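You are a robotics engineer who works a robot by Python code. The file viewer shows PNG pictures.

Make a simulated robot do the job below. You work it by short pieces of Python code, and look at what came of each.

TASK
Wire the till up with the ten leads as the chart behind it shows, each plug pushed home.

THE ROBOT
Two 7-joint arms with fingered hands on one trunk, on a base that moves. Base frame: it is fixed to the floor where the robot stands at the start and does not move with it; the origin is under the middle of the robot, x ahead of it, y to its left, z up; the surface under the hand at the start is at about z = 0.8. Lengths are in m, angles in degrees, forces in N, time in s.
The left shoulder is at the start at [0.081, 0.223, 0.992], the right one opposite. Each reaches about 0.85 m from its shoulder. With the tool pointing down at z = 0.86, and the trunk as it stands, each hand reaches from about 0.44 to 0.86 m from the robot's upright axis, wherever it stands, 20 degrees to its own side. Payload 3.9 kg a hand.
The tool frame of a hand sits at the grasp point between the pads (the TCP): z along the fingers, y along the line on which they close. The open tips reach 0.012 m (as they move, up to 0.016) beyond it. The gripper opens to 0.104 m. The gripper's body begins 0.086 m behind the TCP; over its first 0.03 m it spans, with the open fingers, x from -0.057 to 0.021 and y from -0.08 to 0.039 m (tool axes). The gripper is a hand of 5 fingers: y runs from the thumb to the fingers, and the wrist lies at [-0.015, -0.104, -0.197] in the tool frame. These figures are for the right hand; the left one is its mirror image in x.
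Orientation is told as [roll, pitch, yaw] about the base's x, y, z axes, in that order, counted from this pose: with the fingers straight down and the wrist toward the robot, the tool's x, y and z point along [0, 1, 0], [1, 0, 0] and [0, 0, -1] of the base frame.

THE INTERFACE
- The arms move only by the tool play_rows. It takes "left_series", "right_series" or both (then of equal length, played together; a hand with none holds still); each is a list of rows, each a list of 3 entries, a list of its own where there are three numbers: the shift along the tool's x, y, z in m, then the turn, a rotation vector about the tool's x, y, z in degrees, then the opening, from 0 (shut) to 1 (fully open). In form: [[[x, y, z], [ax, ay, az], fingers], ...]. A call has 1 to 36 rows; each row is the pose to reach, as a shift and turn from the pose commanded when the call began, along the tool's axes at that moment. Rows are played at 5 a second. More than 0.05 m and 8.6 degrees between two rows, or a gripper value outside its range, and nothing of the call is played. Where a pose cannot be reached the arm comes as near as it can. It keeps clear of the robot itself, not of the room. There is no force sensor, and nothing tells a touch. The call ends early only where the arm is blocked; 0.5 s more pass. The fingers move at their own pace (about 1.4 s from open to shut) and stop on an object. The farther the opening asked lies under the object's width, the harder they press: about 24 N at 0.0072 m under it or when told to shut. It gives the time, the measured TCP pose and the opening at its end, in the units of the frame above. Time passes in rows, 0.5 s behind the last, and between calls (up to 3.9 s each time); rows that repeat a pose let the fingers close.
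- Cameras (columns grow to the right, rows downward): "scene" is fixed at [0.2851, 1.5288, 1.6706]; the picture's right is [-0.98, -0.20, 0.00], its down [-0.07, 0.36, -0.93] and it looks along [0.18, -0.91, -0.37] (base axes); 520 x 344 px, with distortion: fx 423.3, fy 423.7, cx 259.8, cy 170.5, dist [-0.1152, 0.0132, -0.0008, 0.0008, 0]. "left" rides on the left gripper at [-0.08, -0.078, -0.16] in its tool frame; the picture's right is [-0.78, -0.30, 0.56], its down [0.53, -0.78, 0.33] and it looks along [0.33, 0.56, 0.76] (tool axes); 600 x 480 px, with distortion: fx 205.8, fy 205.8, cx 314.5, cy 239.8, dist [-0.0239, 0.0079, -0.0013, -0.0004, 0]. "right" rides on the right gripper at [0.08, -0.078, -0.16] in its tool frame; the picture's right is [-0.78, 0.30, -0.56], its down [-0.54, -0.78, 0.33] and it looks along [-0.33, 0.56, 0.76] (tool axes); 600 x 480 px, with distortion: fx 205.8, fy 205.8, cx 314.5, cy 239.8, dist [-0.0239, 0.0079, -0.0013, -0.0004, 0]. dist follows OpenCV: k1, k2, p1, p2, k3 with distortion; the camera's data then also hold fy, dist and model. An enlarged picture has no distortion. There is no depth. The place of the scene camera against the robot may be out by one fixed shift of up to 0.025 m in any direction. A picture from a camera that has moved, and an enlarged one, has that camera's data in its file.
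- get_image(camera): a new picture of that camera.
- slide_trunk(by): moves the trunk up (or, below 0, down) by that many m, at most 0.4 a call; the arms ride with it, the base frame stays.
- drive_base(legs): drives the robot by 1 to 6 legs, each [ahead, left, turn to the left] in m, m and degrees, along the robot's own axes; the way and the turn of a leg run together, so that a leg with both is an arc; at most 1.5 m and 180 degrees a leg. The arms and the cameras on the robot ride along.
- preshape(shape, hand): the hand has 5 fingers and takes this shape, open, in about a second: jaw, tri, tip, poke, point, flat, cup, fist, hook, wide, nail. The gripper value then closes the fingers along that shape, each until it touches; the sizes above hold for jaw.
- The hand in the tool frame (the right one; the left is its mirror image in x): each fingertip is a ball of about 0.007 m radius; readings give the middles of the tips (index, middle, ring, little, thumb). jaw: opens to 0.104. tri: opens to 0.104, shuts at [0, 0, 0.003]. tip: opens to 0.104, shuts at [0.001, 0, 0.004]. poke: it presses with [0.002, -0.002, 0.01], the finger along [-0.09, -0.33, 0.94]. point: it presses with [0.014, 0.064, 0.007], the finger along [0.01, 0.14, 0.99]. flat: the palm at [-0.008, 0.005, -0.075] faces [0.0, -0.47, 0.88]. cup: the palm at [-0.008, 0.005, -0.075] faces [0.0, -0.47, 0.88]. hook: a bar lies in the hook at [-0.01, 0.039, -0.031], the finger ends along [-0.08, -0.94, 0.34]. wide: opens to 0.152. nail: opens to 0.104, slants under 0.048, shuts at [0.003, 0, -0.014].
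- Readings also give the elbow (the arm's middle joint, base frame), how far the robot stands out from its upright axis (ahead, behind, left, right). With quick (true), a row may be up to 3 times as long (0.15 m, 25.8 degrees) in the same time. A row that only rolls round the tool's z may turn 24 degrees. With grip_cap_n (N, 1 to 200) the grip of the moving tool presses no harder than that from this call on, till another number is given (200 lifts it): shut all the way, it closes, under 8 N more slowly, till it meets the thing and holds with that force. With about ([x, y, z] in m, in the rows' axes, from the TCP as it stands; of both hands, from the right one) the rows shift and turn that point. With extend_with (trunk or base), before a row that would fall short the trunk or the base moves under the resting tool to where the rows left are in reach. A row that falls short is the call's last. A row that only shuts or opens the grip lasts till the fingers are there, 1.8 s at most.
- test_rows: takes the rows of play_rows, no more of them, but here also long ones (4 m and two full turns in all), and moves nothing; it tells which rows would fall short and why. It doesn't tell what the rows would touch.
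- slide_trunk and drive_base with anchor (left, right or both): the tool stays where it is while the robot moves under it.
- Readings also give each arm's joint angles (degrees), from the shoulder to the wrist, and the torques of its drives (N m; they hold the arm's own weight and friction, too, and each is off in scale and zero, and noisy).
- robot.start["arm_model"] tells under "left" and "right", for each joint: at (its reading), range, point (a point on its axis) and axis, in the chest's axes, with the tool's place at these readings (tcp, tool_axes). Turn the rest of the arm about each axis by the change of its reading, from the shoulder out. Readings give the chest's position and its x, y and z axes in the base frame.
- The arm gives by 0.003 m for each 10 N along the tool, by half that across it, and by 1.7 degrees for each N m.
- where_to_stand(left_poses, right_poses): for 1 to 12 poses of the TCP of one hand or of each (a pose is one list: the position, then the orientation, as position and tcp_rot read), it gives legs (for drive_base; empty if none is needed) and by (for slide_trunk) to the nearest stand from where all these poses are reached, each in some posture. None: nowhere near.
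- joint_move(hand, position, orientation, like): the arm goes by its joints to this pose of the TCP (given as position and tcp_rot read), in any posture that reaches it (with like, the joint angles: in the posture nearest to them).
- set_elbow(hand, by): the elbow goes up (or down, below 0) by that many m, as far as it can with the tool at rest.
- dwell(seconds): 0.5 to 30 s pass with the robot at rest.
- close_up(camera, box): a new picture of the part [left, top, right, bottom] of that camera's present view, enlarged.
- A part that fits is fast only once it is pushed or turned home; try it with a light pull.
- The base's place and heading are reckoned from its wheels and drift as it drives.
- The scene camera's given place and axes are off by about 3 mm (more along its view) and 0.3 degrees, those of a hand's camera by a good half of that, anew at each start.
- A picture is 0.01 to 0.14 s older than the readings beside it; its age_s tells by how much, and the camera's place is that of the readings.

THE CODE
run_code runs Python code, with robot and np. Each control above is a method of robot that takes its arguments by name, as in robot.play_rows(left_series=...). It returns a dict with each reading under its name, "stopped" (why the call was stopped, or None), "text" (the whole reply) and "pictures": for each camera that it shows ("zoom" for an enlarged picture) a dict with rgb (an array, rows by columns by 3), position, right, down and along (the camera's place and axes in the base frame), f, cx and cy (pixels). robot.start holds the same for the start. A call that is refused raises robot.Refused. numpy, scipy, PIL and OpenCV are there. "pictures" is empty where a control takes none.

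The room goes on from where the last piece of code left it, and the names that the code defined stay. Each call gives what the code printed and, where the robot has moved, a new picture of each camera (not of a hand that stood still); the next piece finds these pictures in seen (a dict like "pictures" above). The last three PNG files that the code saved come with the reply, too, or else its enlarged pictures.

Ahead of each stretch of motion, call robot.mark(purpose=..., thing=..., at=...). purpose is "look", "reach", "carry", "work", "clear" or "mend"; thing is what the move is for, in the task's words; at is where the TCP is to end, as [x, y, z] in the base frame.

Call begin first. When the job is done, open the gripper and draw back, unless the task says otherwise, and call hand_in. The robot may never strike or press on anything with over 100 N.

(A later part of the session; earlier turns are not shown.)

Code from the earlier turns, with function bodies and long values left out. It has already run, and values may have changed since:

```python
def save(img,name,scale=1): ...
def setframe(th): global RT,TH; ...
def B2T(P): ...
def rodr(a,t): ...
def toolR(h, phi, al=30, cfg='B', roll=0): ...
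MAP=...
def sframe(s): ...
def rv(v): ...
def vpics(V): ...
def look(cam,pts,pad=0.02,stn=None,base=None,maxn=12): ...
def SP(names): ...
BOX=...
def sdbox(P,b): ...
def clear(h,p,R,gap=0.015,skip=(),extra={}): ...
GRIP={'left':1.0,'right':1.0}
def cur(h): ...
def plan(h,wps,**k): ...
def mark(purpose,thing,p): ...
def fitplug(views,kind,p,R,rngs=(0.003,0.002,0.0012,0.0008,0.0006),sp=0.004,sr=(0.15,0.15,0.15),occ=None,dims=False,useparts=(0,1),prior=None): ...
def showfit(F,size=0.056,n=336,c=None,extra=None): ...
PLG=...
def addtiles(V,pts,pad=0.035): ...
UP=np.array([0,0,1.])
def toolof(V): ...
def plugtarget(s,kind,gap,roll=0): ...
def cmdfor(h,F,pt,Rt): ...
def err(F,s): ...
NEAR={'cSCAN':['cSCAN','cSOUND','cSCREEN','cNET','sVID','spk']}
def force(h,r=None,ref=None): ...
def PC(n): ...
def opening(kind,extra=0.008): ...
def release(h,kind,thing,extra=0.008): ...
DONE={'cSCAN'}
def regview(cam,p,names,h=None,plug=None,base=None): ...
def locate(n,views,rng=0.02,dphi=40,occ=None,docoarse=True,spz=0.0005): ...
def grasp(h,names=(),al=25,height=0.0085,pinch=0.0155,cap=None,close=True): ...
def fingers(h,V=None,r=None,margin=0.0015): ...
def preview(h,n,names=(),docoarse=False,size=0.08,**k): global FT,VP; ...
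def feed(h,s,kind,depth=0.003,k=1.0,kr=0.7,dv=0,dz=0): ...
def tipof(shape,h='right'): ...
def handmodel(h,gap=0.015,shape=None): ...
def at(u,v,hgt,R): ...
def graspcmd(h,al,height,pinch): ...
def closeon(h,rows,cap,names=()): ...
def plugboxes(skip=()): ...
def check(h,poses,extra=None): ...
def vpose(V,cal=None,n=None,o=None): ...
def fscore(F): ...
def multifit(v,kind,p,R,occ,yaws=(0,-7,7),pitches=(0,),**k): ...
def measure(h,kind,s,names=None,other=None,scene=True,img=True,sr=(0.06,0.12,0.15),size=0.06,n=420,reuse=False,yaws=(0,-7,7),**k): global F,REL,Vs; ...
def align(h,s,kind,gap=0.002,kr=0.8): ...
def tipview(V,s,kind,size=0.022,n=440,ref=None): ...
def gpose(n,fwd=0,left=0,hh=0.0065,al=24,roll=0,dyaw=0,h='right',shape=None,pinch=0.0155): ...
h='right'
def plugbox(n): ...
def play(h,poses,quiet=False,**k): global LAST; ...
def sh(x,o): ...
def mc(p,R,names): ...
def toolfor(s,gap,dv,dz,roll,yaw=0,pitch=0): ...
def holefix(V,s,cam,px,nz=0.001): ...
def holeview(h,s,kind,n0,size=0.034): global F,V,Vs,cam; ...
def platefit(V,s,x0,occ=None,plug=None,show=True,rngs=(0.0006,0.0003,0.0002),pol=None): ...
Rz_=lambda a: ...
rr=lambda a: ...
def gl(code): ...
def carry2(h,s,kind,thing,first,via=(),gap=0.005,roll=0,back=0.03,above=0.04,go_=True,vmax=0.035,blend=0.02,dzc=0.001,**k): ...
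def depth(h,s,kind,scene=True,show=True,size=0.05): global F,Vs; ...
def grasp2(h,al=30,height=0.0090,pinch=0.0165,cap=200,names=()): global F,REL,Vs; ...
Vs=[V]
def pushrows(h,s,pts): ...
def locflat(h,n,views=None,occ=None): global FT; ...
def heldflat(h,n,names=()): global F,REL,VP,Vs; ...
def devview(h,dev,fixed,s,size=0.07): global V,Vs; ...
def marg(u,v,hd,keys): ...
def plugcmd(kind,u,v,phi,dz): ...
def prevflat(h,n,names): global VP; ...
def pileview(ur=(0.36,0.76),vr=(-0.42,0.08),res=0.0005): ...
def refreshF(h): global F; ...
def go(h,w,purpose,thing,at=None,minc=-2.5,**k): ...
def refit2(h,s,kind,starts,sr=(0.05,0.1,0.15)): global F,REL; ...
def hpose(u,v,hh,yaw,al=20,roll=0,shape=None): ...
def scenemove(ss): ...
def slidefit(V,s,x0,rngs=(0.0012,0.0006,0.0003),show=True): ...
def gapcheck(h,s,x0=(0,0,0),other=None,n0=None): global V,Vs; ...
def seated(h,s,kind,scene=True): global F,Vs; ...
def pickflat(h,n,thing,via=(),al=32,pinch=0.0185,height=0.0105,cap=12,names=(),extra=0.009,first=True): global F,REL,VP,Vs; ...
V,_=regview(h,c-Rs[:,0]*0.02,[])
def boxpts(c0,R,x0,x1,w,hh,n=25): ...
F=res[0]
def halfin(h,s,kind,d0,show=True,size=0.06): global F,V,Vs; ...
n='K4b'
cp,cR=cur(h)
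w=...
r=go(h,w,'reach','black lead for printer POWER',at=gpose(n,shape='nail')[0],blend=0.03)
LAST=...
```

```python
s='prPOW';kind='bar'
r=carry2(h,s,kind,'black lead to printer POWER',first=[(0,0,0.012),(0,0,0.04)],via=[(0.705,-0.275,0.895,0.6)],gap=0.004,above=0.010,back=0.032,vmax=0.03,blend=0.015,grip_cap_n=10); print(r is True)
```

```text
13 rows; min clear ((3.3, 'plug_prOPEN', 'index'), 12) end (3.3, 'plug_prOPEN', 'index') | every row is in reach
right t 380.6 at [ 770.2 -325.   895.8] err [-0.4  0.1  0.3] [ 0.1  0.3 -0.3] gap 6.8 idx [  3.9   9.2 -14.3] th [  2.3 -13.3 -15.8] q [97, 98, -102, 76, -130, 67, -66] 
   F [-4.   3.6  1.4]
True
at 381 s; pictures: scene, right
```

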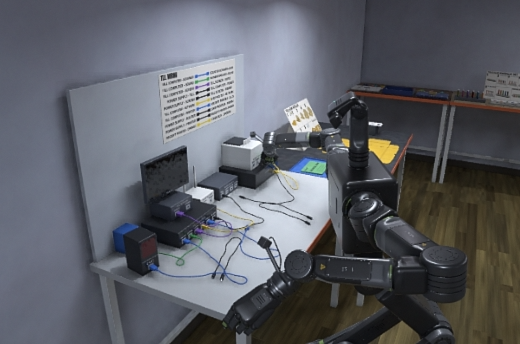

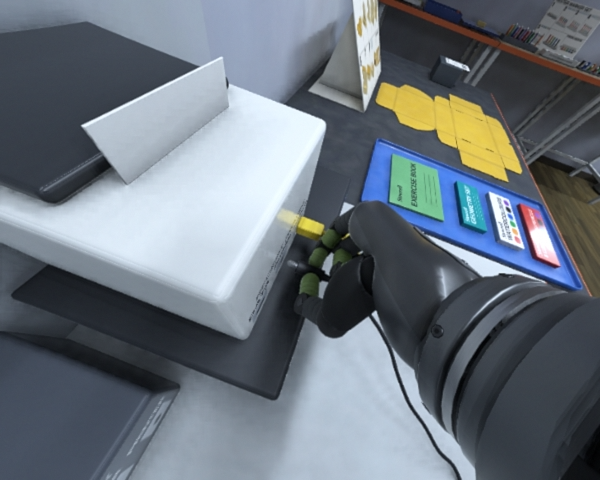

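```python
e=measure(h,kind,s,names=['prPOW','prDATA']); RFREE=LAST
```

```text
own ['prPOW', 'prDATA'] [-1.0, 1.3, 0.3] [0.04, 0.06, -0.21] (128, 0.025)
  vs prPOW tip [-5.52  0.27  0.39] face -15.0 ypr [-2.  -0.5 -0.1] sd [0.06 0.21 0.44] [0.6 0.7 0.4] [(142, 0.05)]
  scene [-1.0, 0.3, 0.0] (53, 0.056)
  vs prPOW tip [-5.53  0.25  0.33] face -15.0 ypr [-1.1 -2.3 -0.1] sd [0.05 0.12 0.25] [0.6 0.7 0.4] [(138, 0.06), (36, 0.22)]
  in hand [17.  -0.8 -5.5] actual-cmd [-1.2 -0.1  0.1]
at 381 s; pictures: a.png
```

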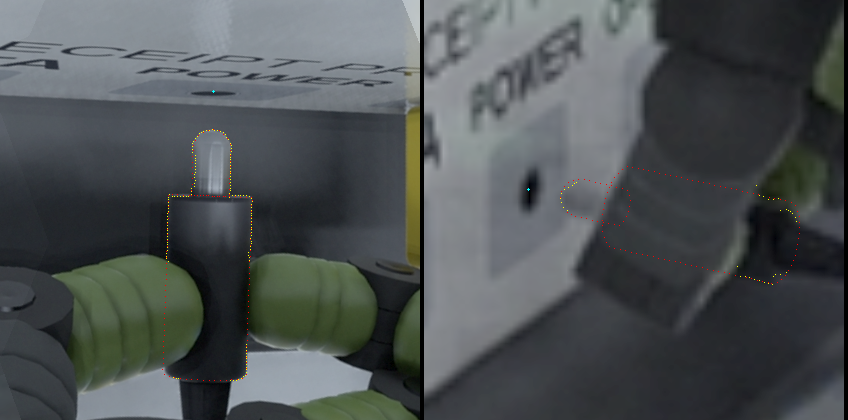

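```python
c,Rs=sframe(s); cp,cR=cur(h)
for roll in(0,-6,-10,-14):
    D=rodr(Rs[:,0],np.radians(roll)); p_=c+D@(cp+Rs[:,0]*0.016-c)
    print(roll,clear(h,p_,D@cR,0.012,extra=plugboxes())[:4])
```

```text
0 [(-0.4, 'plug_prOPEN', 'index'), (6.8, 'boot_prOPEN', 'index'), (9.7, 'printer', 'index'), (17.6, 'cash', 'index')]
-6 [(3.3, 'plug_prOPEN', 'index'), (9.7, 'printer', 'index'), (10.0, 'boot_prOPEN', 'index'), (17.5, 'cash', 'thumb')]
-10 [(5.7, 'plug_prOPEN', 'index'), (9.7, 'printer', 'index'), (12.2, 'boot_prOPEN', 'index'), (15.2, 'cash', 'thumb')]
-14 [(7.8, 'plug_prOPEN', 'index'), (9.7, 'printer', 'index'), (12.5, 'cash', 'thumb'), (14.5, 'boot_prOPEN', 'index')]
at 381 s; pictures: none, as the robot has not moved
```

```python
def rolled(rows,s,roll,nr=2):
    c,Rs=sframe(s); out=[]
    for i,(p_,R_,g) in enumerate(rows):
        D=rodr(Rs[:,0],np.radians(roll*min(1,(i+1)/nr))); out.append((c+D@(p_-c),D@R_,g))
    return out
rows=rolled(feed(h,s,kind,depth=0.0045),s,-8,2)
mark('work','push the black plug home in printer POWER',rows[-1][0]+Rs[:,0]*0.008)
play(h,rows); print(force(h,LAST,RFREE)[0])
play(h,pushrows(h,s,[[0.5,0,0],[2.5,0.2,0],[5,0.6,0],[7.5,1.2,0],[9,1.8,0]]),grip_cap_n=200); print(force(h,LAST,RFREE)[0])
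```

```text
right t 382.0 at [ 779.8 -328.   896.4] err [-0.5 -0.7  0.4] [-0.3 -0.1 -0.3] gap 6.9 idx [  3.9   9.2 -14.3] th [  2.5 -13.1 -16. ] q [94, 95, -102, 76, -138, 70, -62] 
   F [-0.9  3.5  1. ]
[ 3.3 -0.2 -0.4]
right t 383.3 at [ 782.5 -326.8  895.6] err [-6.8 -1.4 -0.4] [-0.4  0.1 -0.6] gap 5.5 idx [  3.9   9.2 -14.3] th [  0.7 -10.3 -16. ] q [94, 94, -102, 74, -138, 69, -63] 
   F [7.8 4.4 2. ]
[11.9  0.7  0.7]
at 383 s; pictures: scene, right
```

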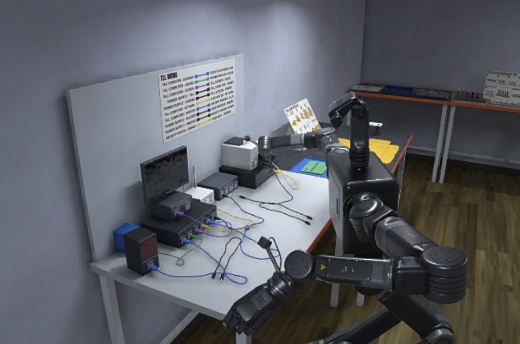

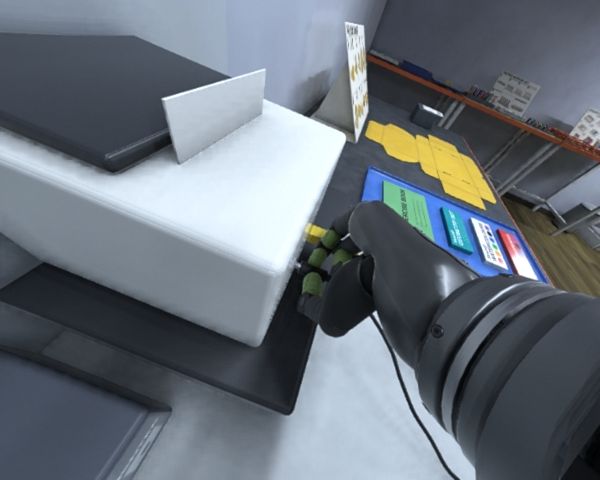

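```python
halfin(h,s,kind,(0,-2,-4))
```

```text
vs prPOW tip [6.72 0.08 0.06] face -2.8 ypr [-0.5 -0.7  0. ] sd [0.21 0.32 0.52] [0.6 1.6 1.1] [(84, 0.03), (16, 0.63)]
   index on plug [-14.2  -9.7   4.1]
   thumb on plug [-18.3   9.6   1.7]
at 383 s; pictures: a.png
```

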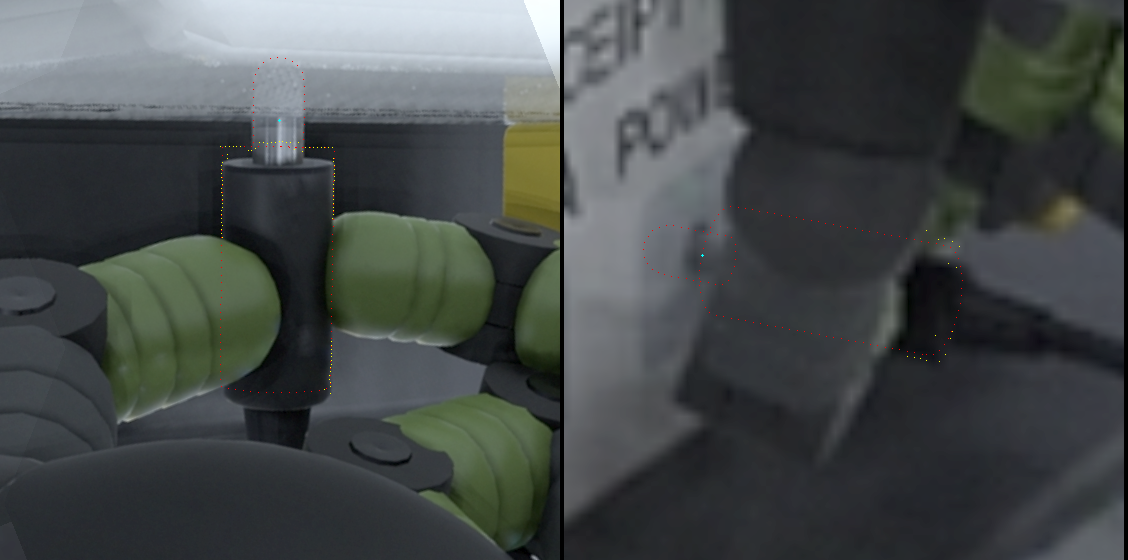

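```python
play(h,pushrows(h,s,[[2,0.4,0],[4,0.8,0],[5.5,1.1,0],[6.5,1.3,0]])); print(force(h,LAST,RFREE)[0])
```

```text
right t 384.4 at [ 788.2 -327.5  896.4] err [-7.6 -3.4  0.4] [-0.4  0.1 -0.6] gap 5.5 idx [  3.9   9.2 -14.3] th [ -0.5 -10.5 -15.6] q [94, 93, -102, 72, -137, 69, -63] 
   F [12.4  3.8  1.1]
[16.5  0.2 -0.1]
at 384 s; pictures: scene, right
```

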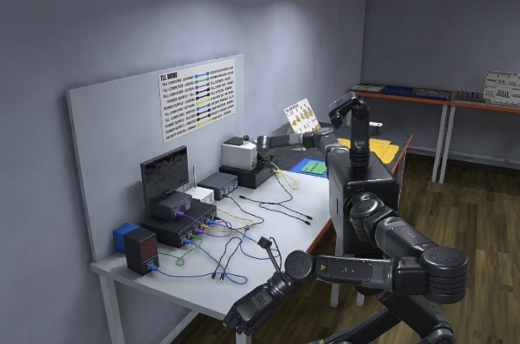

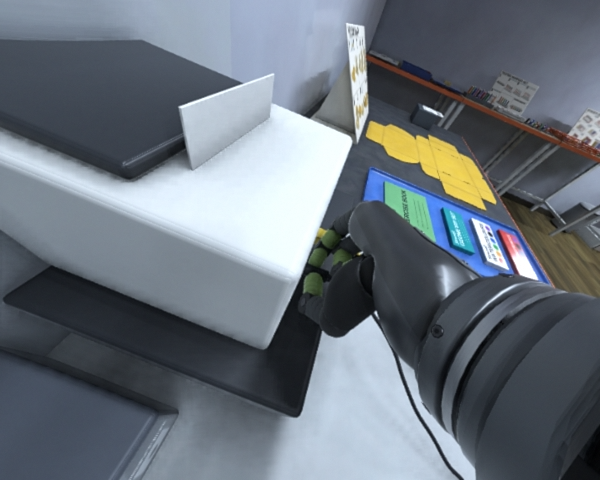

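```python
halfin(h,s,kind,(0,-1.5,-3,-4.5))
```

```text
vs prPOW tip [ 6.91  0.   -0.18] face -2.6 ypr [ 1.9 -2.3  0. ] sd [0.09 0.39 0.59] [0.6 1.7 1.1] [(57, 0.03), (24, 0.4)]
   index on plug [-9.4 -8.5  5.6]
   thumb on plug [-13.7  11.    2.5]
at 384 s; pictures: a.png
```

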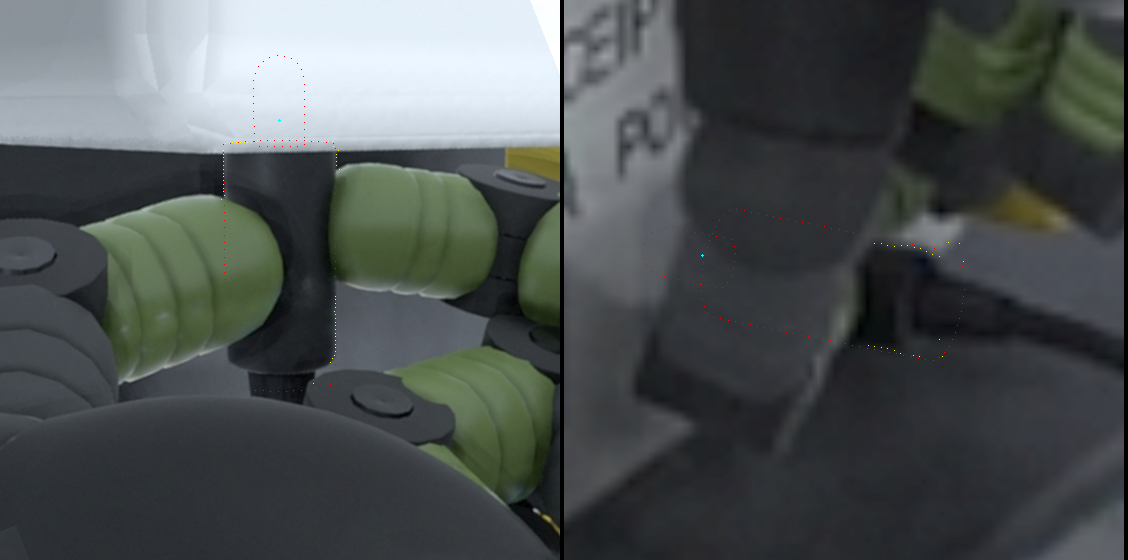

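```python
def presspull(h,s,back,lat=(0,0),more=2,thing=None):
    cp,cR=cur(h); c,Rs=sframe(s); pm=cp+Rs[:,0]*more*1e-3; pn=cp+Rs@np.array([-back,lat[0],lat[1]])*1e-3
    mark('work','plug in %s, light pull'%(thing or s),pn)
    play(h,([(pm,cR,0)]*2 if more else [])+[(pm+(pn-pm)*t,cR,0) for t in(0.45,0.85,1)]); print(force(h,LAST,RFREE)[0])
presspull(h,s,11.5,(-3,0),2,'printer POWER')
```

```text
right t 385.9 at [ 787.1 -327.2  896.7] err [ 2.7 -0.   0.7] [-0.2 -0.1 -0.1] gap 4.5 idx [  2.8   9.4 -13.1] th [  3.2 -11.5 -15.7] q [94, 94, -101, 75, -138, 69, -63] 
   F [-11.   7.   3.]
[-6.8  3.3  1.6]
at 386 s; pictures: scene
```

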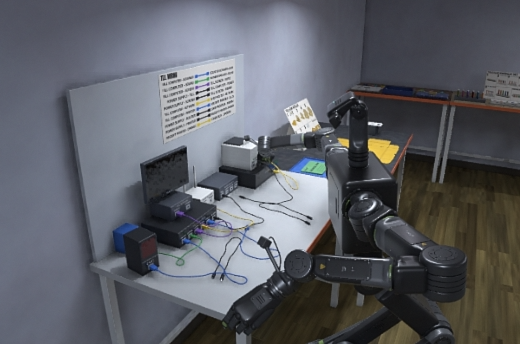

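```python
halfin(h,s,kind,(0.5,-0.7,-2),size=0.05)
addtiles(V,SP(['prDATA']),0.025)
```

```text
vs prPOW tip [9.89 0.75 1.01] face 0.4 ypr [-2.4 -2.8  0.1] sd [0.16 0.27 0.47] [0.6 1.1 0.8] [(91, 0.07), (24, 0.52)]
   index on plug [-14.1 -10.    2.7]
   thumb on plug [-16.   10.9   2.4]
at 386 s; pictures: a.png
```

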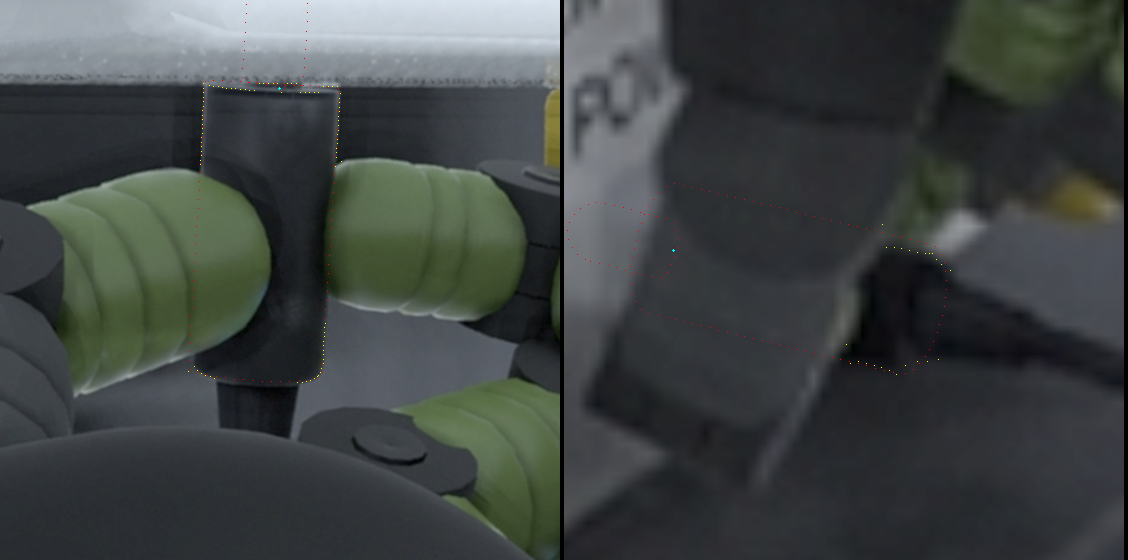

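```python
W,im=pileview((0.34,0.86),(-0.42,0.10),0.0005); save(im,'a.png')
```

```text
at 386 s; pictures: a.png
```

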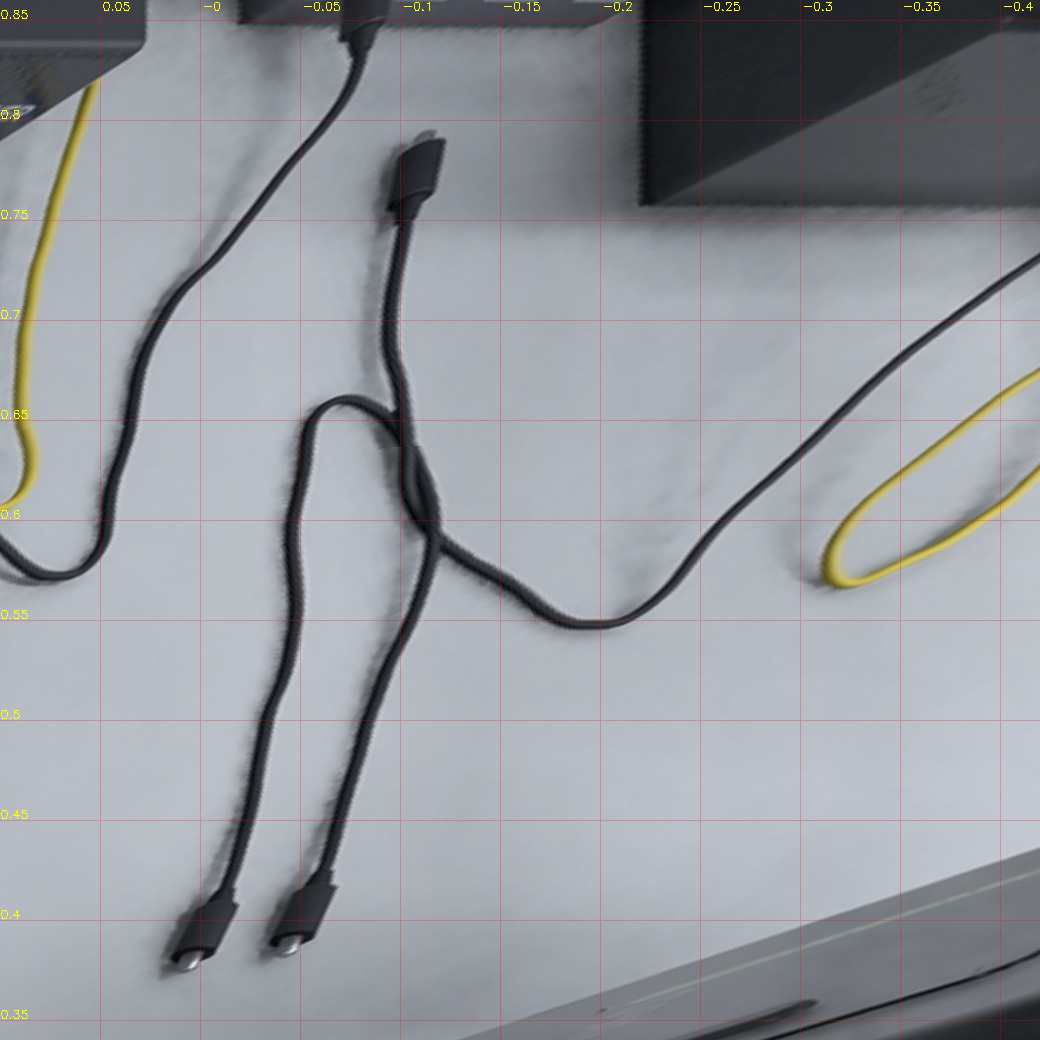

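```python
PLG['K4a']=('bar',0.771,-0.105,-12); n='K4a'
Wn=look('scene',PC(n),0.04); G=locate(n,[vpics(Wn)],rng=0.012,dphi=20)
release(h,'bar','plug in printer POWER',0.010); DONE.add('prPOW')
cp,cR=cur(h); g=opening('bar',0.010)
w=[(cp-cR[:,2]*0.012+UP*0.020,cR,g),hpose(0.745,-0.24,0.145,-5,24,-4)+(g,),gpose(n,-0.005,0,0.085)+(g,),gpose(n,0,0,0.05)+(g,),gpose(n,0,0,0.028)+(g,)]
r=go(h,w,'reach','black lead for supply PRINTER',at=gpose(n)[0],blend=0.03)
```

```text
K4a score 0.69 centre [ 770.5 -104.3  805. ] ypr [-13.8   0.9   0.1] [(116, 0.22)]
right t 387.5 at [ 783.4 -324.9  898.1] err [-1.   2.3  2.1] [-0.4 -0.1 -0.1] gap 23.0 idx [  2.9  18.  -15.8] th [  2.1 -19.  -14.7] q [93, 95, -101, 75, -138, 69, -63] 
   F [-5.3  1.2  1.7]
12 rows; min clear ((20.2, 'table', 'index'), 11) end (20.2, 'table', 'index') | every row is in reach
right t 390.8 at [ 771.9 -104.2  813.8] err [0.2 0.4 1. ] [0.1 0.1 0. ] gap 22.4 idx [  3.1  18.4 -12.7] th [  2.1 -19.  -14.7] q [88, 75, -108, 89, -129, 90, -18] 
   F [-3.4  2.   1.8]
at 391 s; pictures: scene, right, 1644_zoom.png
```

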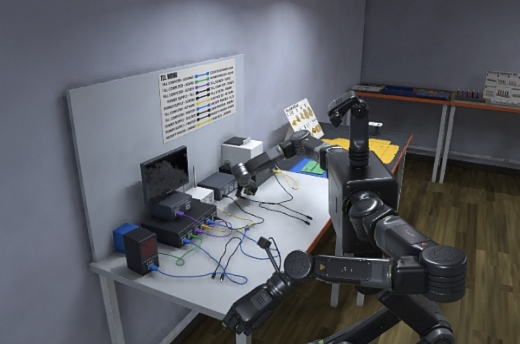

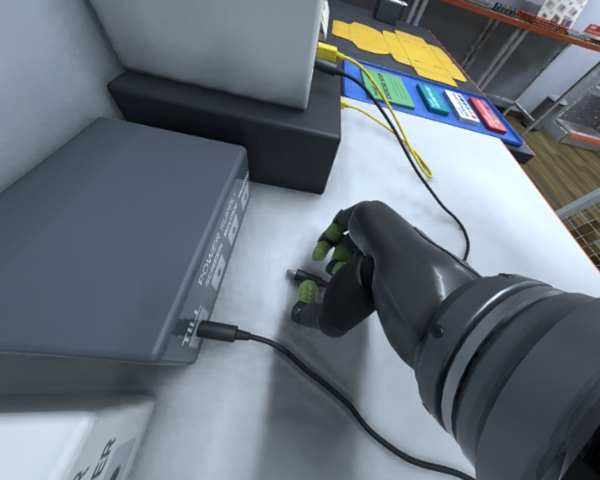

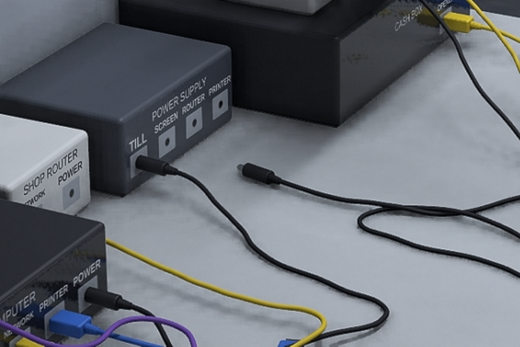

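```python
if r is True: save(preview(h,n,['pPRN','pROUTER','pSCREEN']),'a.png'); print(LAST['right_fingertips'],LAST['right_finger_gap'])
```

```text
['pPRN', 'pROUTER', 'pSCREEN'] [1.1 0.9 1.1]
K4a score 1.00 centre [ 770.6 -104.2  804.3] ypr [-12.    0.1   0. ] [(173, 0.07)]
[[0.0031, 0.0184, -0.0127], [-0.0092, -0.0031, -0.0473], [-0.0248, -0.0066, -0.0547], [-0.0361, -0.0077, -0.0621], [0.0021, -0.019, -0.0147]] 0.0224
at 391 s; pictures: a.png
```

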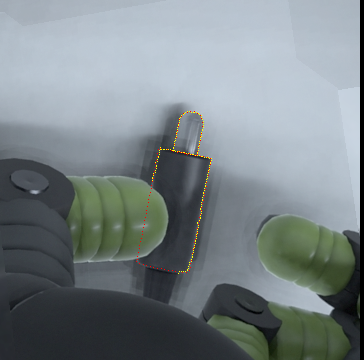

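```python
save(grasp(h,['pPRN','pROUTER','pSCREEN'],al=24,height=0.0064,pinch=0.0170,cap=8),'a.png'); print(LAST['right_fingertips'],LAST['right_finger_gap'])
s='pPRN'
for roll in(-8,-12,-16,-20,-24,-28):
    pt,Rp=plugtarget(s,'bar',-0.0095-0.003,roll); p_,R_=cmdfor(h,F,pt,Rp)
    print(roll,clear(h,p_,R_,0.012,extra=plugboxes())[:4],'open',clear(h,p_,R_,0.02,extra=plugboxes())[:2])
```

```text
move [ -1.7  -0.4 -21.2]
right t 392.5 at [ 770.4 -104.8  793.7] err [0.3 0.1 2. ] [-0.1 -0.2 -0.1] gap 10.5 idx [  3.2  10.6 -13.4] th [  2.9 -14.  -15.6] q [86, 74, -109, 89, -130, 87, -16] 
   F [-3.7  2.2  0.5]
  dF [-0.1  0.2 -1.6]
bar [ 783.  -107.5  804.3] ypr [-11.4   0.2  -0. ] sd [0.08 0.16 0.37] [0.6 0.6 0.3] [(147, 0.03)] [25.6 11.9 11.9  9.5  5.4  5.4]
  in hand [17.  -0.5 -3.8] tool z 793.8
[[0.0032, 0.0106, -0.0134], [-0.0092, -0.0031, -0.0473], [-0.0248, -0.0066, -0.0547], [-0.0361, -0.0077, -0.0621], [0.0029, -0.014, -0.0156]] 0.0105
-8 [(-2.2, 'cash', 'index'), (6.6, 'psu', 'thumb'), (16.1, 'table', 'thumb'), (40.7, 'printer', 'index')] open [(-3.7, 'cash', 'index'), (6.6, 'psu', 'thumb')]
-12 [(0.7, 'cash', 'index'), (6.6, 'psu', 'thumb'), (13.4, 'table', 'thumb'), (42.4, 'printer', 'index')] open [(-0.9, 'cash', 'index'), (6.6, 'psu', 'thumb')]
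-16 [(3.7, 'cash', 'index'), (6.6, 'psu', 'thumb'), (10.7, 'table', 'thumb'), (44.5, 'printer', 'index')] open [(2.2, 'cash', 'index'), (6.6, 'psu', 'thumb')]
-20 [(6.6, 'psu', 'thumb'), (6.9, 'cash', 'index'), (8.0, 'table', 'thumb'), (47.0, 'printer', 'index')] open [(4.2, 'cash', 'index'), (6.6, 'psu', 'thumb')]
-24 [(5.4, 'table', 'thumb'), (6.6, 'psu', 'thumb'), (9.6, 'cash', 'index'), (46.6, 'boot_pTILL', 'wrist')] open [(3.7, 'table', 'thumb'), (6.0, 'cash', 'index')]
-28 [(2.8, 'table', 'thumb'), (6.6, 'psu', 'thumb'), (11.4, 'cash', 'index'), (38.9, 'boot_pTILL', 'wrist')] open [(0.9, 'table', 'thumb'), (6.6, 'psu', 'thumb')]
at 392 s; pictures: scene, right, a.png
```

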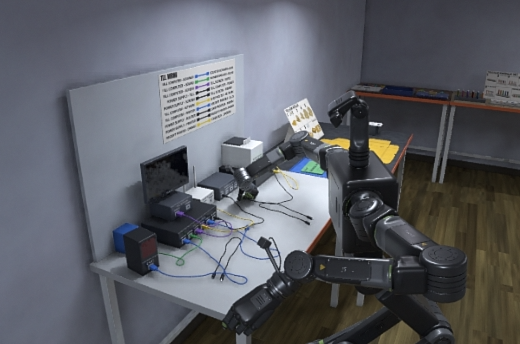

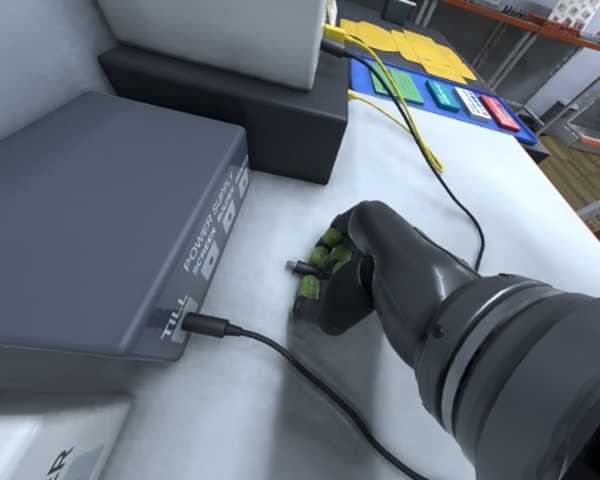

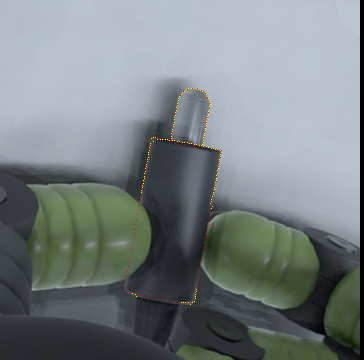

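```python
kind='bar'
r=carry2(h,s,kind,'black lead to supply PRINTER',first=[(0,0,0.010),(0.002,-0.008,0.024)],gap=0.004,roll=-20,above=0.008,back=0.028,vmax=0.02,blend=0.01,grip_cap_n=10); print(r is True)
```

```text
12 rows; min clear ((7.0, 'cash', 'index'), 10) end (7.0, 'cash', 'index') | every row is in reach
right t 395.3 at [ 820.7 -182.2  812.3] err [-0.5  1.1  0.5] [ 0.2  0.1 -0.1] gap 7.0 idx [  3.7   9.1 -14.2] th [  3.2 -13.7 -16.2] q [86, 71, -115, 75, -145, 82, -30] 
   F [-3.   2.1  1. ]
True
at 395 s; pictures: scene, right
```

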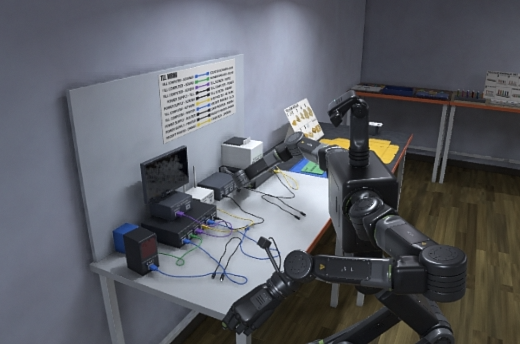

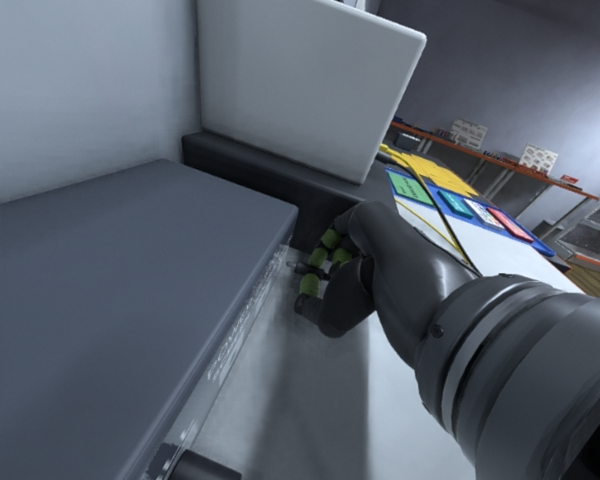

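```python
if r is True: e=measure(h,kind,s,names=['pPRN','pROUTER','pSCREEN']); RFREE=LAST
```

```text
own ['pSCREEN'] [-0.9, 0.3, 0.3] [0.0, 0.01, 0.01] (128, 0.015)
  vs pPRN tip [-3.94  1.25 -1.03] face -13.4 ypr [  3.3  -2.4 -19.9] sd [0.09 0.34 0.34] [0.6 0.9 0.5] [(127, 0.03)]
  scene [-0.1, -0.2, -0.0] (31, 0.042)
  vs pPRN tip [-3.9   1.37 -0.92] face -13.4 ypr [  2.7  -1.9 -19.9] sd [0.07 0.23 0.23] [0.6 0.7 0.4] [(140, 0.03), (19, 0.37)]
  in hand [17.4 -1.2 -4.2] actual-cmd [-0.9  0.6 -0.3]
at 395 s; pictures: a.png
```

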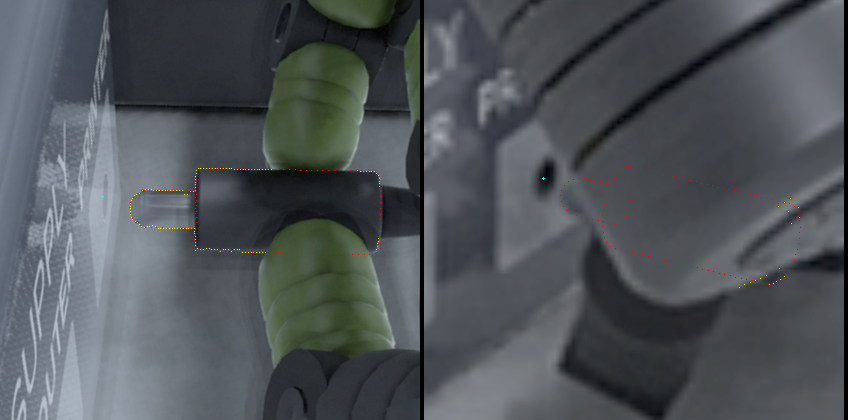

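```python
rows=feed(h,s,kind,depth=0.005)
mark('work','push the black plug home in supply PRINTER',rows[-1][0]+sframe(s)[1][:,0]*0.008)
play(h,rows); f_=force(h,LAST,RFREE)[0]; print(f_)
```

```text
right t 396.7 at [ 827.5 -185.   814. ] err [-2.2 -1.   0.7] [-0.1  0.1  0. ] gap 6.7 idx [  3.7   9.1 -14.2] th [  1.7 -12.5 -15.9] q [86, 69, -115, 71, -142, 83, -33] 
   F [0.1 2.8 0.6]
[ 2.8  0.8 -0.2]
at 397 s; pictures: scene, right
```

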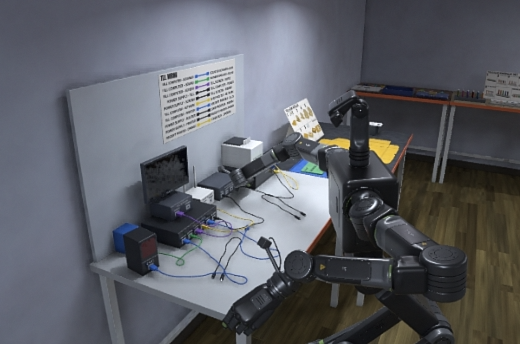

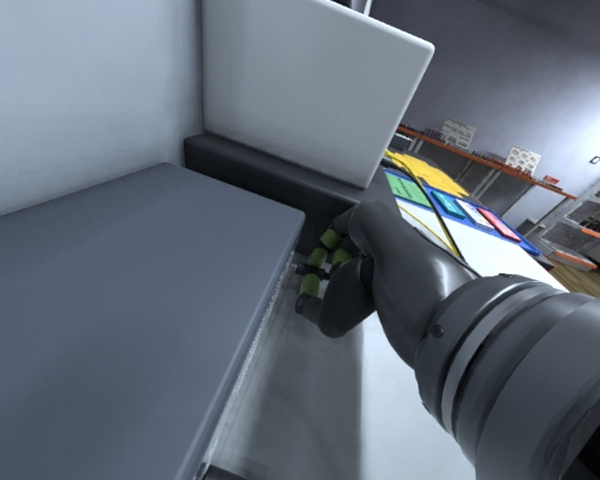

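```python
halfin(h,s,kind,(-4.5,-6,-9),size=0.05)
```

```text
vs pPRN tip [ 5.05  0.37 -0.42] face -4.4 ypr [-2.  -2.8  0. ] sd [0.26 0.51 0.54] [0.6 1.4 1.5] [(72, 0.14), (10, 0.08)]
   index on plug [-18.8 -12.2  10.8]
   thumb on plug [-21.5   8.3   4.2]
at 397 s; pictures: a.png
```

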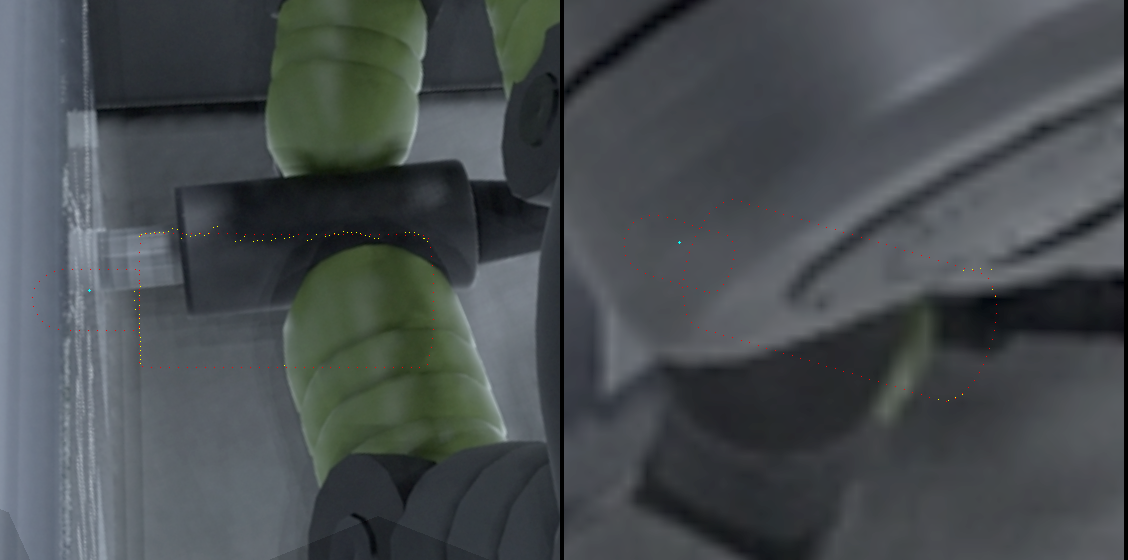

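```python
play(h,pushrows(h,s,[[1.2,0.6,-0.2],[2.5,1.1,-0.4]])); print(force(h,LAST,RFREE)[0])
play(h,pushrows(h,s,[[0.7,0.1,0],[2.7,0.5,-0.1],[5,1.0,-0.2],[7,1.5,-0.4],[8.5,1.9,-0.5]]),grip_cap_n=200); print(force(h,LAST,RFREE)[0])
```

```text
right t 397.4 at [ 830.  -183.7  814.5] err [-2.2 -0.8  1.6] [-0.1  0.1 -0.1] gap 6.6 idx [  3.7   9.1 -14.2] th [  1.6 -12.  -15.9] q [86, 68, -115, 71, -142, 83, -33] 
   F [ 3.2  1.7 -0.9]
[ 5.9 -0.3 -1.6]
right t 398.9 at [ 837.  -182.4  813. ] err [-3.7 -1.4  0.6] [-0.1  0.1 -0.5] gap 5.3 idx [  4.7   9.  -13. ] th [  0.4 -10.9 -16.5] q [85, 67, -114, 68, -141, 82, -34] 
   F [5.3 5.8 0.6]
[7.9 3.9 0. ]
at 399 s; pictures: scene, right
```

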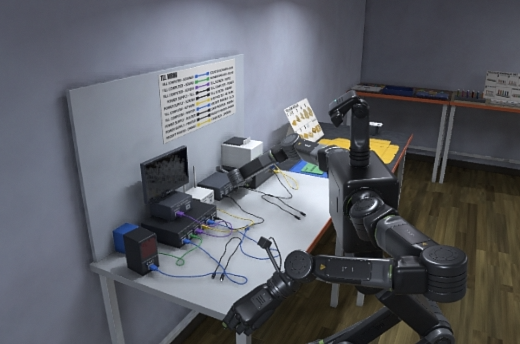

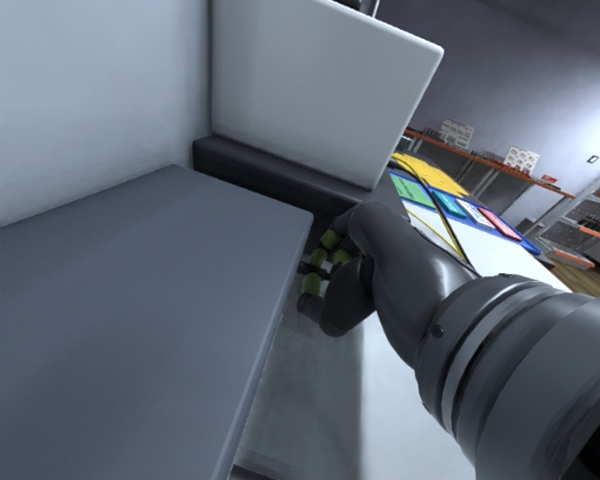

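```python
def halfin(h,s,kind,d0,show=True,size=0.06,reg=True,scene=True):
    global F,Vs,V
    c,Rs=sframe(s); V,_=regview(h,np.array([c-Rs[:,0]*0.018,c-Rs[:,0]*0.03,c]),[x for x in NEAR[s] if x!=s] if reg else []); Vs=[V]; occ=fingers(h,V,margin=0.0008); vs=[vpics(V)]; res=[]
    if scene: vs.append(vpics(look('scene',c-Rs[:,0]*0.018,0.026)))
    for dd in d0:
      for y,pt in((0,0),(-4,-2),(4,-2)):
        R_=Rs@rv(np.radians([0,pt,y])); p_=c+R_[:,0]*dd*1e-3
        res.append(fitplug(vs,kind,p_,R_,occ=occ,sp=np.array([0.002,0.001,0.001]),sr=(0.06,0.08,0.1),useparts=(0,),rngs=(0.0012,0.0008,0.0006)))
    F=max(res,key=lambda G:G['st'][0][0]/(0.03+G['st'][0][1])); err(F,s)
    tp,tR=toolof(V); T_=np.array(LAST[h+'_fingertips'])
    for i,nm in((0,'index'),(4,'thumb')): print('  ',nm,'on plug',(F['R'].T@(tp+tR@T_[i]-F['p'])*1000).round(1))
    if show: save(showfit(F,size,560,c=c-Rs[:,0]*0.017,extra=SP([s])),'a.png')
halfin(h,s,kind,(0,-1.5,-3,-4.5,-6),size=0.05,reg=False,scene=False)
```

```text
vs pPRN tip [ 8.79 -1.28 -0.25] face -0.7 ypr [-2.8  2.2  0.1] sd [0.23 0.45 0.47] [0.6 1.  1. ] [(90, 0.05)]
   index on plug [-12.9  -7.3   6.2]
   thumb on plug [-18.1  11.8   0.5]
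at 399 s; pictures: a.png
```

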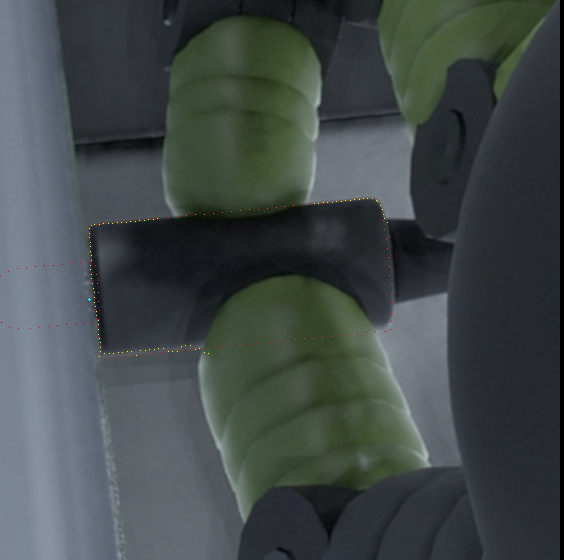

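```python
presspull(h,s,6.5,(-2.3,0.5),3,'supply PRINTER')
```

```text
right t 400.2 at [ 836.2 -182.5  813.4] err [2.  0.8 0.5] [ 0.   0.2 -0. ] gap 4.7 idx [  4.7   9.  -13. ] th [  3.3 -10.9 -14.3] q [85, 68, -114, 69, -142, 82, -34] 
   F [-4.6  4.4  1.6]
[-1.9  2.4  1. ]
at 400 s; pictures: scene
```

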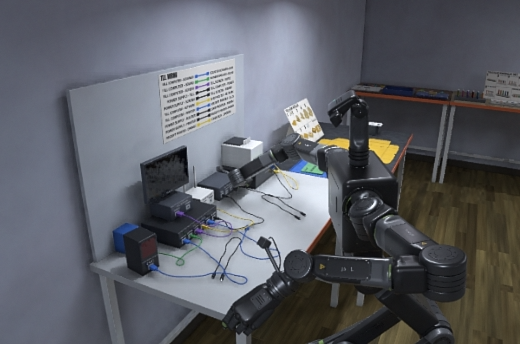

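```python
halfin(h,s,kind,(0,-1.5,-3),size=0.05,reg=False,scene=False)
W,im=pileview((0.34,0.88),(-0.36,0.16),0.0005); save(im,'b.png')
```

```text
vs pPRN tip [ 8.85 -2.74 -0.84] face -0.6 ypr [-0.6 -1.6  0. ] sd [0.25 0.48 0.51] [0.6 1.2 1.3] [(78, 0.08)]
   index on plug [-14.1  -5.7   8.1]
   thumb on plug [-15.6  13.2   1.8]
at 400 s; pictures: a.png, b.png
```

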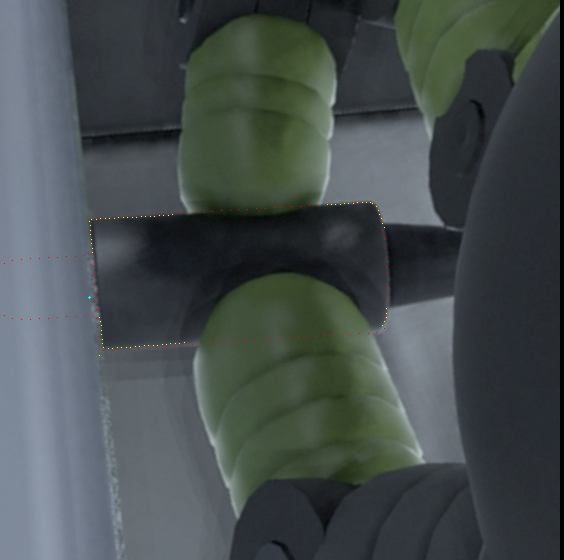

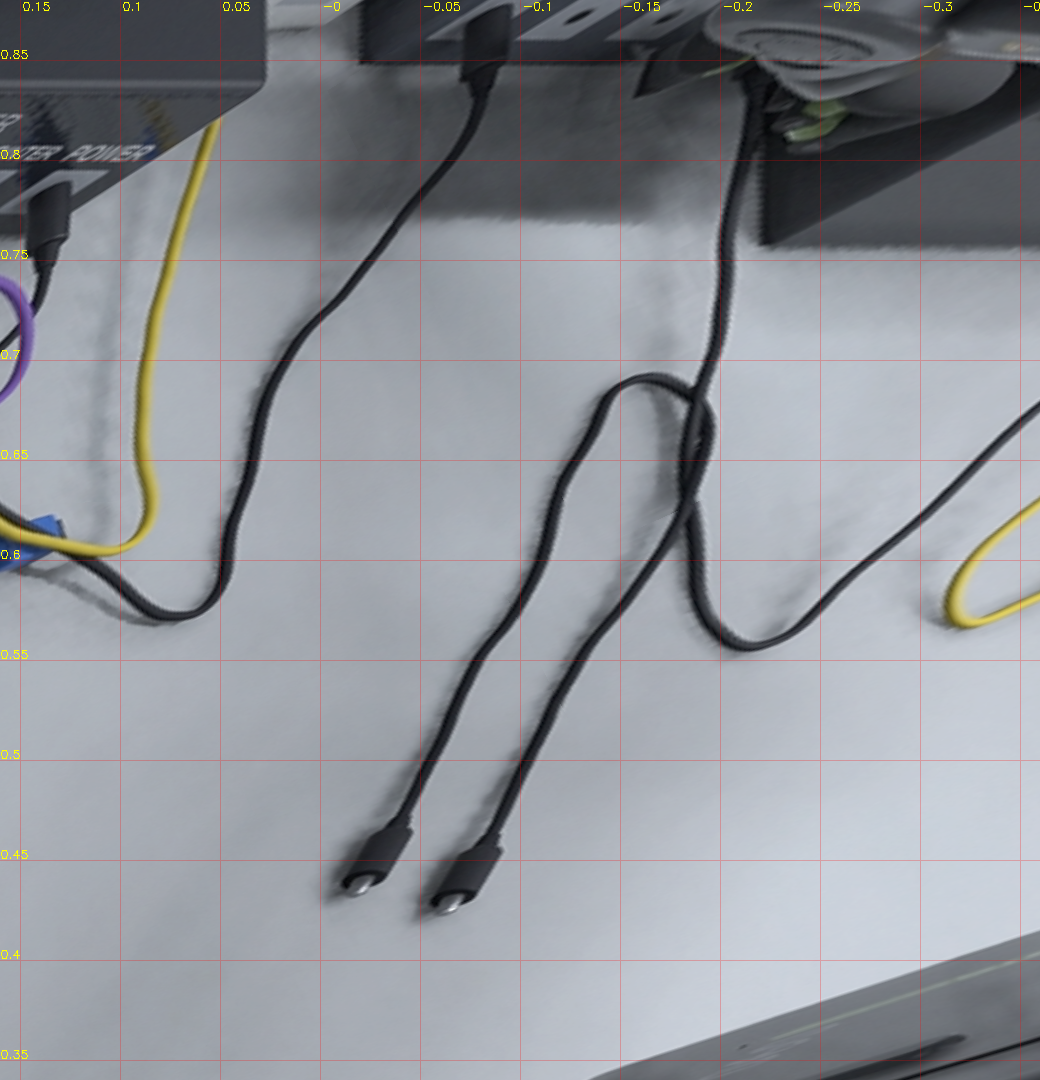

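```python
DONE.add('pPRN')
RELN=(np.array([0.0172,-0.0008,-0.0045]),)  # nominal plug face in the tool
def nomtool(s,roll,al=24,pinch=0.0165,face=0.0,shape='nail',dz=0.003):
    c,Rs=sframe(s); R_=Rs@RT.T@toolR(h,0,al,'B',roll); up_=Rs@rodr(np.array([1.,0,0]),np.radians(roll))[:,2]
    return c+Rs[:,0]*(face-pinch)+up_*dz-R_@tipof(shape),R_
def boxesfor(names):
    out={}
    for s_ in names:
        m=MAP[s_]; out['cyl_'+s_]=s_
    return out
def clear2(p,R,gap,names,shape='nail'):
    S_,N_=handmodel(h,gap,shape); P_=p+S_[:,:3]@R.T; out=[]
    for s_ in names:
        c_,Rs_=sframe(s_); q=(P_-c_)@Rs_; rr=np.hypot(q[:,1],q[:,2])
        d1=np.hypot(np.maximum(rr-0.006,0),np.maximum(-0.026-q[:,0],0))-S_[:,3]; d2=np.hypot(np.maximum(rr-0.003,0),np.maximum(-0.045-q[:,0],0))-S_[:,3]
        d=np.minimum(d1,d2); i=d.argmin(); out.append((round(d[i]*1000,1),s_,N_[i]))
    for n_ in('table','psu','router','cash','comp'):
        d=sdbox(B2T(P_),BOX[n_])-S_[:,3]; i=d.argmin(); out.append((round(d[i]*1000,1),n_,N_[i]))
    return [(float(a),b,c) for a,b,c in sorted(out)]
for s_,nb in(('pSCREEN',['pTILL','pROUTER']),('pROUTER',['pSCREEN','pPRN'])):
  for face in(0.002,-0.006):
    print(s_,face)
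    for roll in(-10,0,5,10,15,20,25):
        print('  ',roll,clear2(*nomtool(s_,roll,face=face),0.012,nb)[:4])
```

```text
pSCREEN 0.002
   -10 [(-9.5, 'pTILL', 'thumb'), (6.8, 'psu', 'index'), (9.8, 'pROUTER', 'index'), (16.5, 'table', 'thumb')]
   0 [(-4.7, 'pTILL', 'thumb'), (3.9, 'pROUTER', 'index'), (6.8, 'psu', 'index'), (18.9, 'table', 'index')]
   5 [(-1.5, 'pTILL', 'thumb'), (1.0, 'pROUTER', 'index'), (6.8, 'psu', 'index'), (17.8, 'table', 'index')]
   10 [(-1.6, 'pROUTER', 'index'), (1.9, 'pTILL', 'thumb'), (6.8, 'psu', 'index'), (16.6, 'table', 'index')]
   15 [(-3.7, 'pROUTER', 'index'), (5.3, 'pTILL', 'thumb'), (6.8, 'psu', 'index'), (15.5, 'table', 'index')]
   20 [(-6.3, 'pROUTER', 'index'), (6.8, 'psu', 'index'), (8.7, 'pTILL', 'thumb'), (14.4, 'table', 'index')]
   25 [(-8.8, 'pROUTER', 'index'), (6.8, 'psu', 'index'), (12.1, 'pTILL', 'thumb'), (13.2, 'table', 'index')]
pSCREEN -0.006
   -10 [(-9.5, 'pTILL', 'thumb'), (9.8, 'pROUTER', 'index'), (14.8, 'psu', 'index'), (16.5, 'table', 'thumb')]
   0 [(-4.7, 'pTILL', 'thumb'), (3.9, 'pROUTER', 'index'), (14.8, 'psu', 'index'), (18.9, 'table', 'index')]
   5 [(-1.5, 'pTILL', 'thumb'), (1.0, 'pROUTER', 'index'), (14.8, 'psu', 'index'), (17.8, 'table', 'index')]
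   10 [(-1.6, 'pROUTER', 'index'), (1.9, 'pTILL', 'thumb'), (14.8, 'psu', 'index'), (16.6, 'table', 'index')]
   15 [(-3.7, 'pROUTER', 'index'), (5.3, 'pTILL', 'thumb'), (14.8, 'psu', 'index'), (15.5, 'table', 'index')]
   20 [(-5.7, 'pROUTER', 'index'), (8.7, 'pTILL', 'thumb'), (14.4, 'table', 'index'), (14.8, 'psu', 'index')]
   25 [(-6.9, 'pROUTER', 'index'), (12.1, 'pTILL', 'thumb'), (13.2, 'table', 'index'), (14.8, 'psu', 'index')]
pROUTER 0.002
   -10 [(-9.5, 'pSCREEN', 'thumb'), (6.9, 'psu', 'index'), (9.8, 'pPRN', 'index'), (16.5, 'table', 'thumb')]
   0 [(-4.7, 'pSCREEN', 'thumb'), (3.9, 'pPRN', 'index'), (6.9, 'psu', 'index'), (18.9, 'table', 'index')]
   5 [(-1.4, 'pSCREEN', 'thumb'), (1.0, 'pPRN', 'index'), (6.9, 'psu', 'index'), (17.8, 'table', 'index')]
   10 [(-1.6, 'pPRN', 'index'), (1.9, 'pSCREEN', 'thumb'), (6.9, 'psu', 'index'), (16.7, 'table', 'index')]
   15 [(-3.7, 'pPRN', 'index'), (5.3, 'pSCREEN', 'thumb'), (6.9, 'psu', 'index'), (15.5, 'table', 'index')]
   20 [(-6.3, 'pPRN', 'index'), (6.9, 'psu', 'index'), (8.7, 'pSCREEN', 'thumb'), (14.4, 'table', 'index')]
   25 [(-8.8, 'pPRN', 'index'), (6.9, 'psu', 'index'), (12.1, 'pSCREEN', 'thumb'), (13.2, 'table', 'index')]
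pROUTER -0.006
   -10 [(-9.5, 'pSCREEN', 'thumb'), (9.8, 'pPRN', 'index'), (14.9, 'psu', 'index'), (16.5, 'table', 'thumb')]
   0 [(-4.7, 'pSCREEN', 'thumb'), (3.9, 'pPRN', 'index'), (14.9, 'psu', 'index'), (18.9, 'table', 'index')]
   5 [(-1.4, 'pSCREEN', 'thumb'), (1.0, 'pPRN', 'index'), (14.9, 'psu', 'index'), (17.8, 'table', 'index')]
   10 [(-1.6, 'pPRN', 'index'), (1.9, 'pSCREEN', 'thumb'), (14.9, 'psu', 'index'), (16.7, 'table', 'index')]
   15 [(-3.7, 'pPRN', 'index'), (5.3, 'pSCREEN', 'thumb'), (14.9, 'psu', 'index'), (15.5, 'table', 'index')]
   20 [(-5.7, 'pPRN', 'index'), (8.7, 'pSCREEN', 'thumb'), (14.4, 'table', 'index'), (14.9, 'psu', 'index')]
   25 [(-6.9, 'pPRN', 'index'), (12.1, 'pSCREEN', 'thumb'), (13.2, 'table', 'index'), (14.9, 'psu', 'index')]
at 400 s; pictures: none, as the robot has not moved
```

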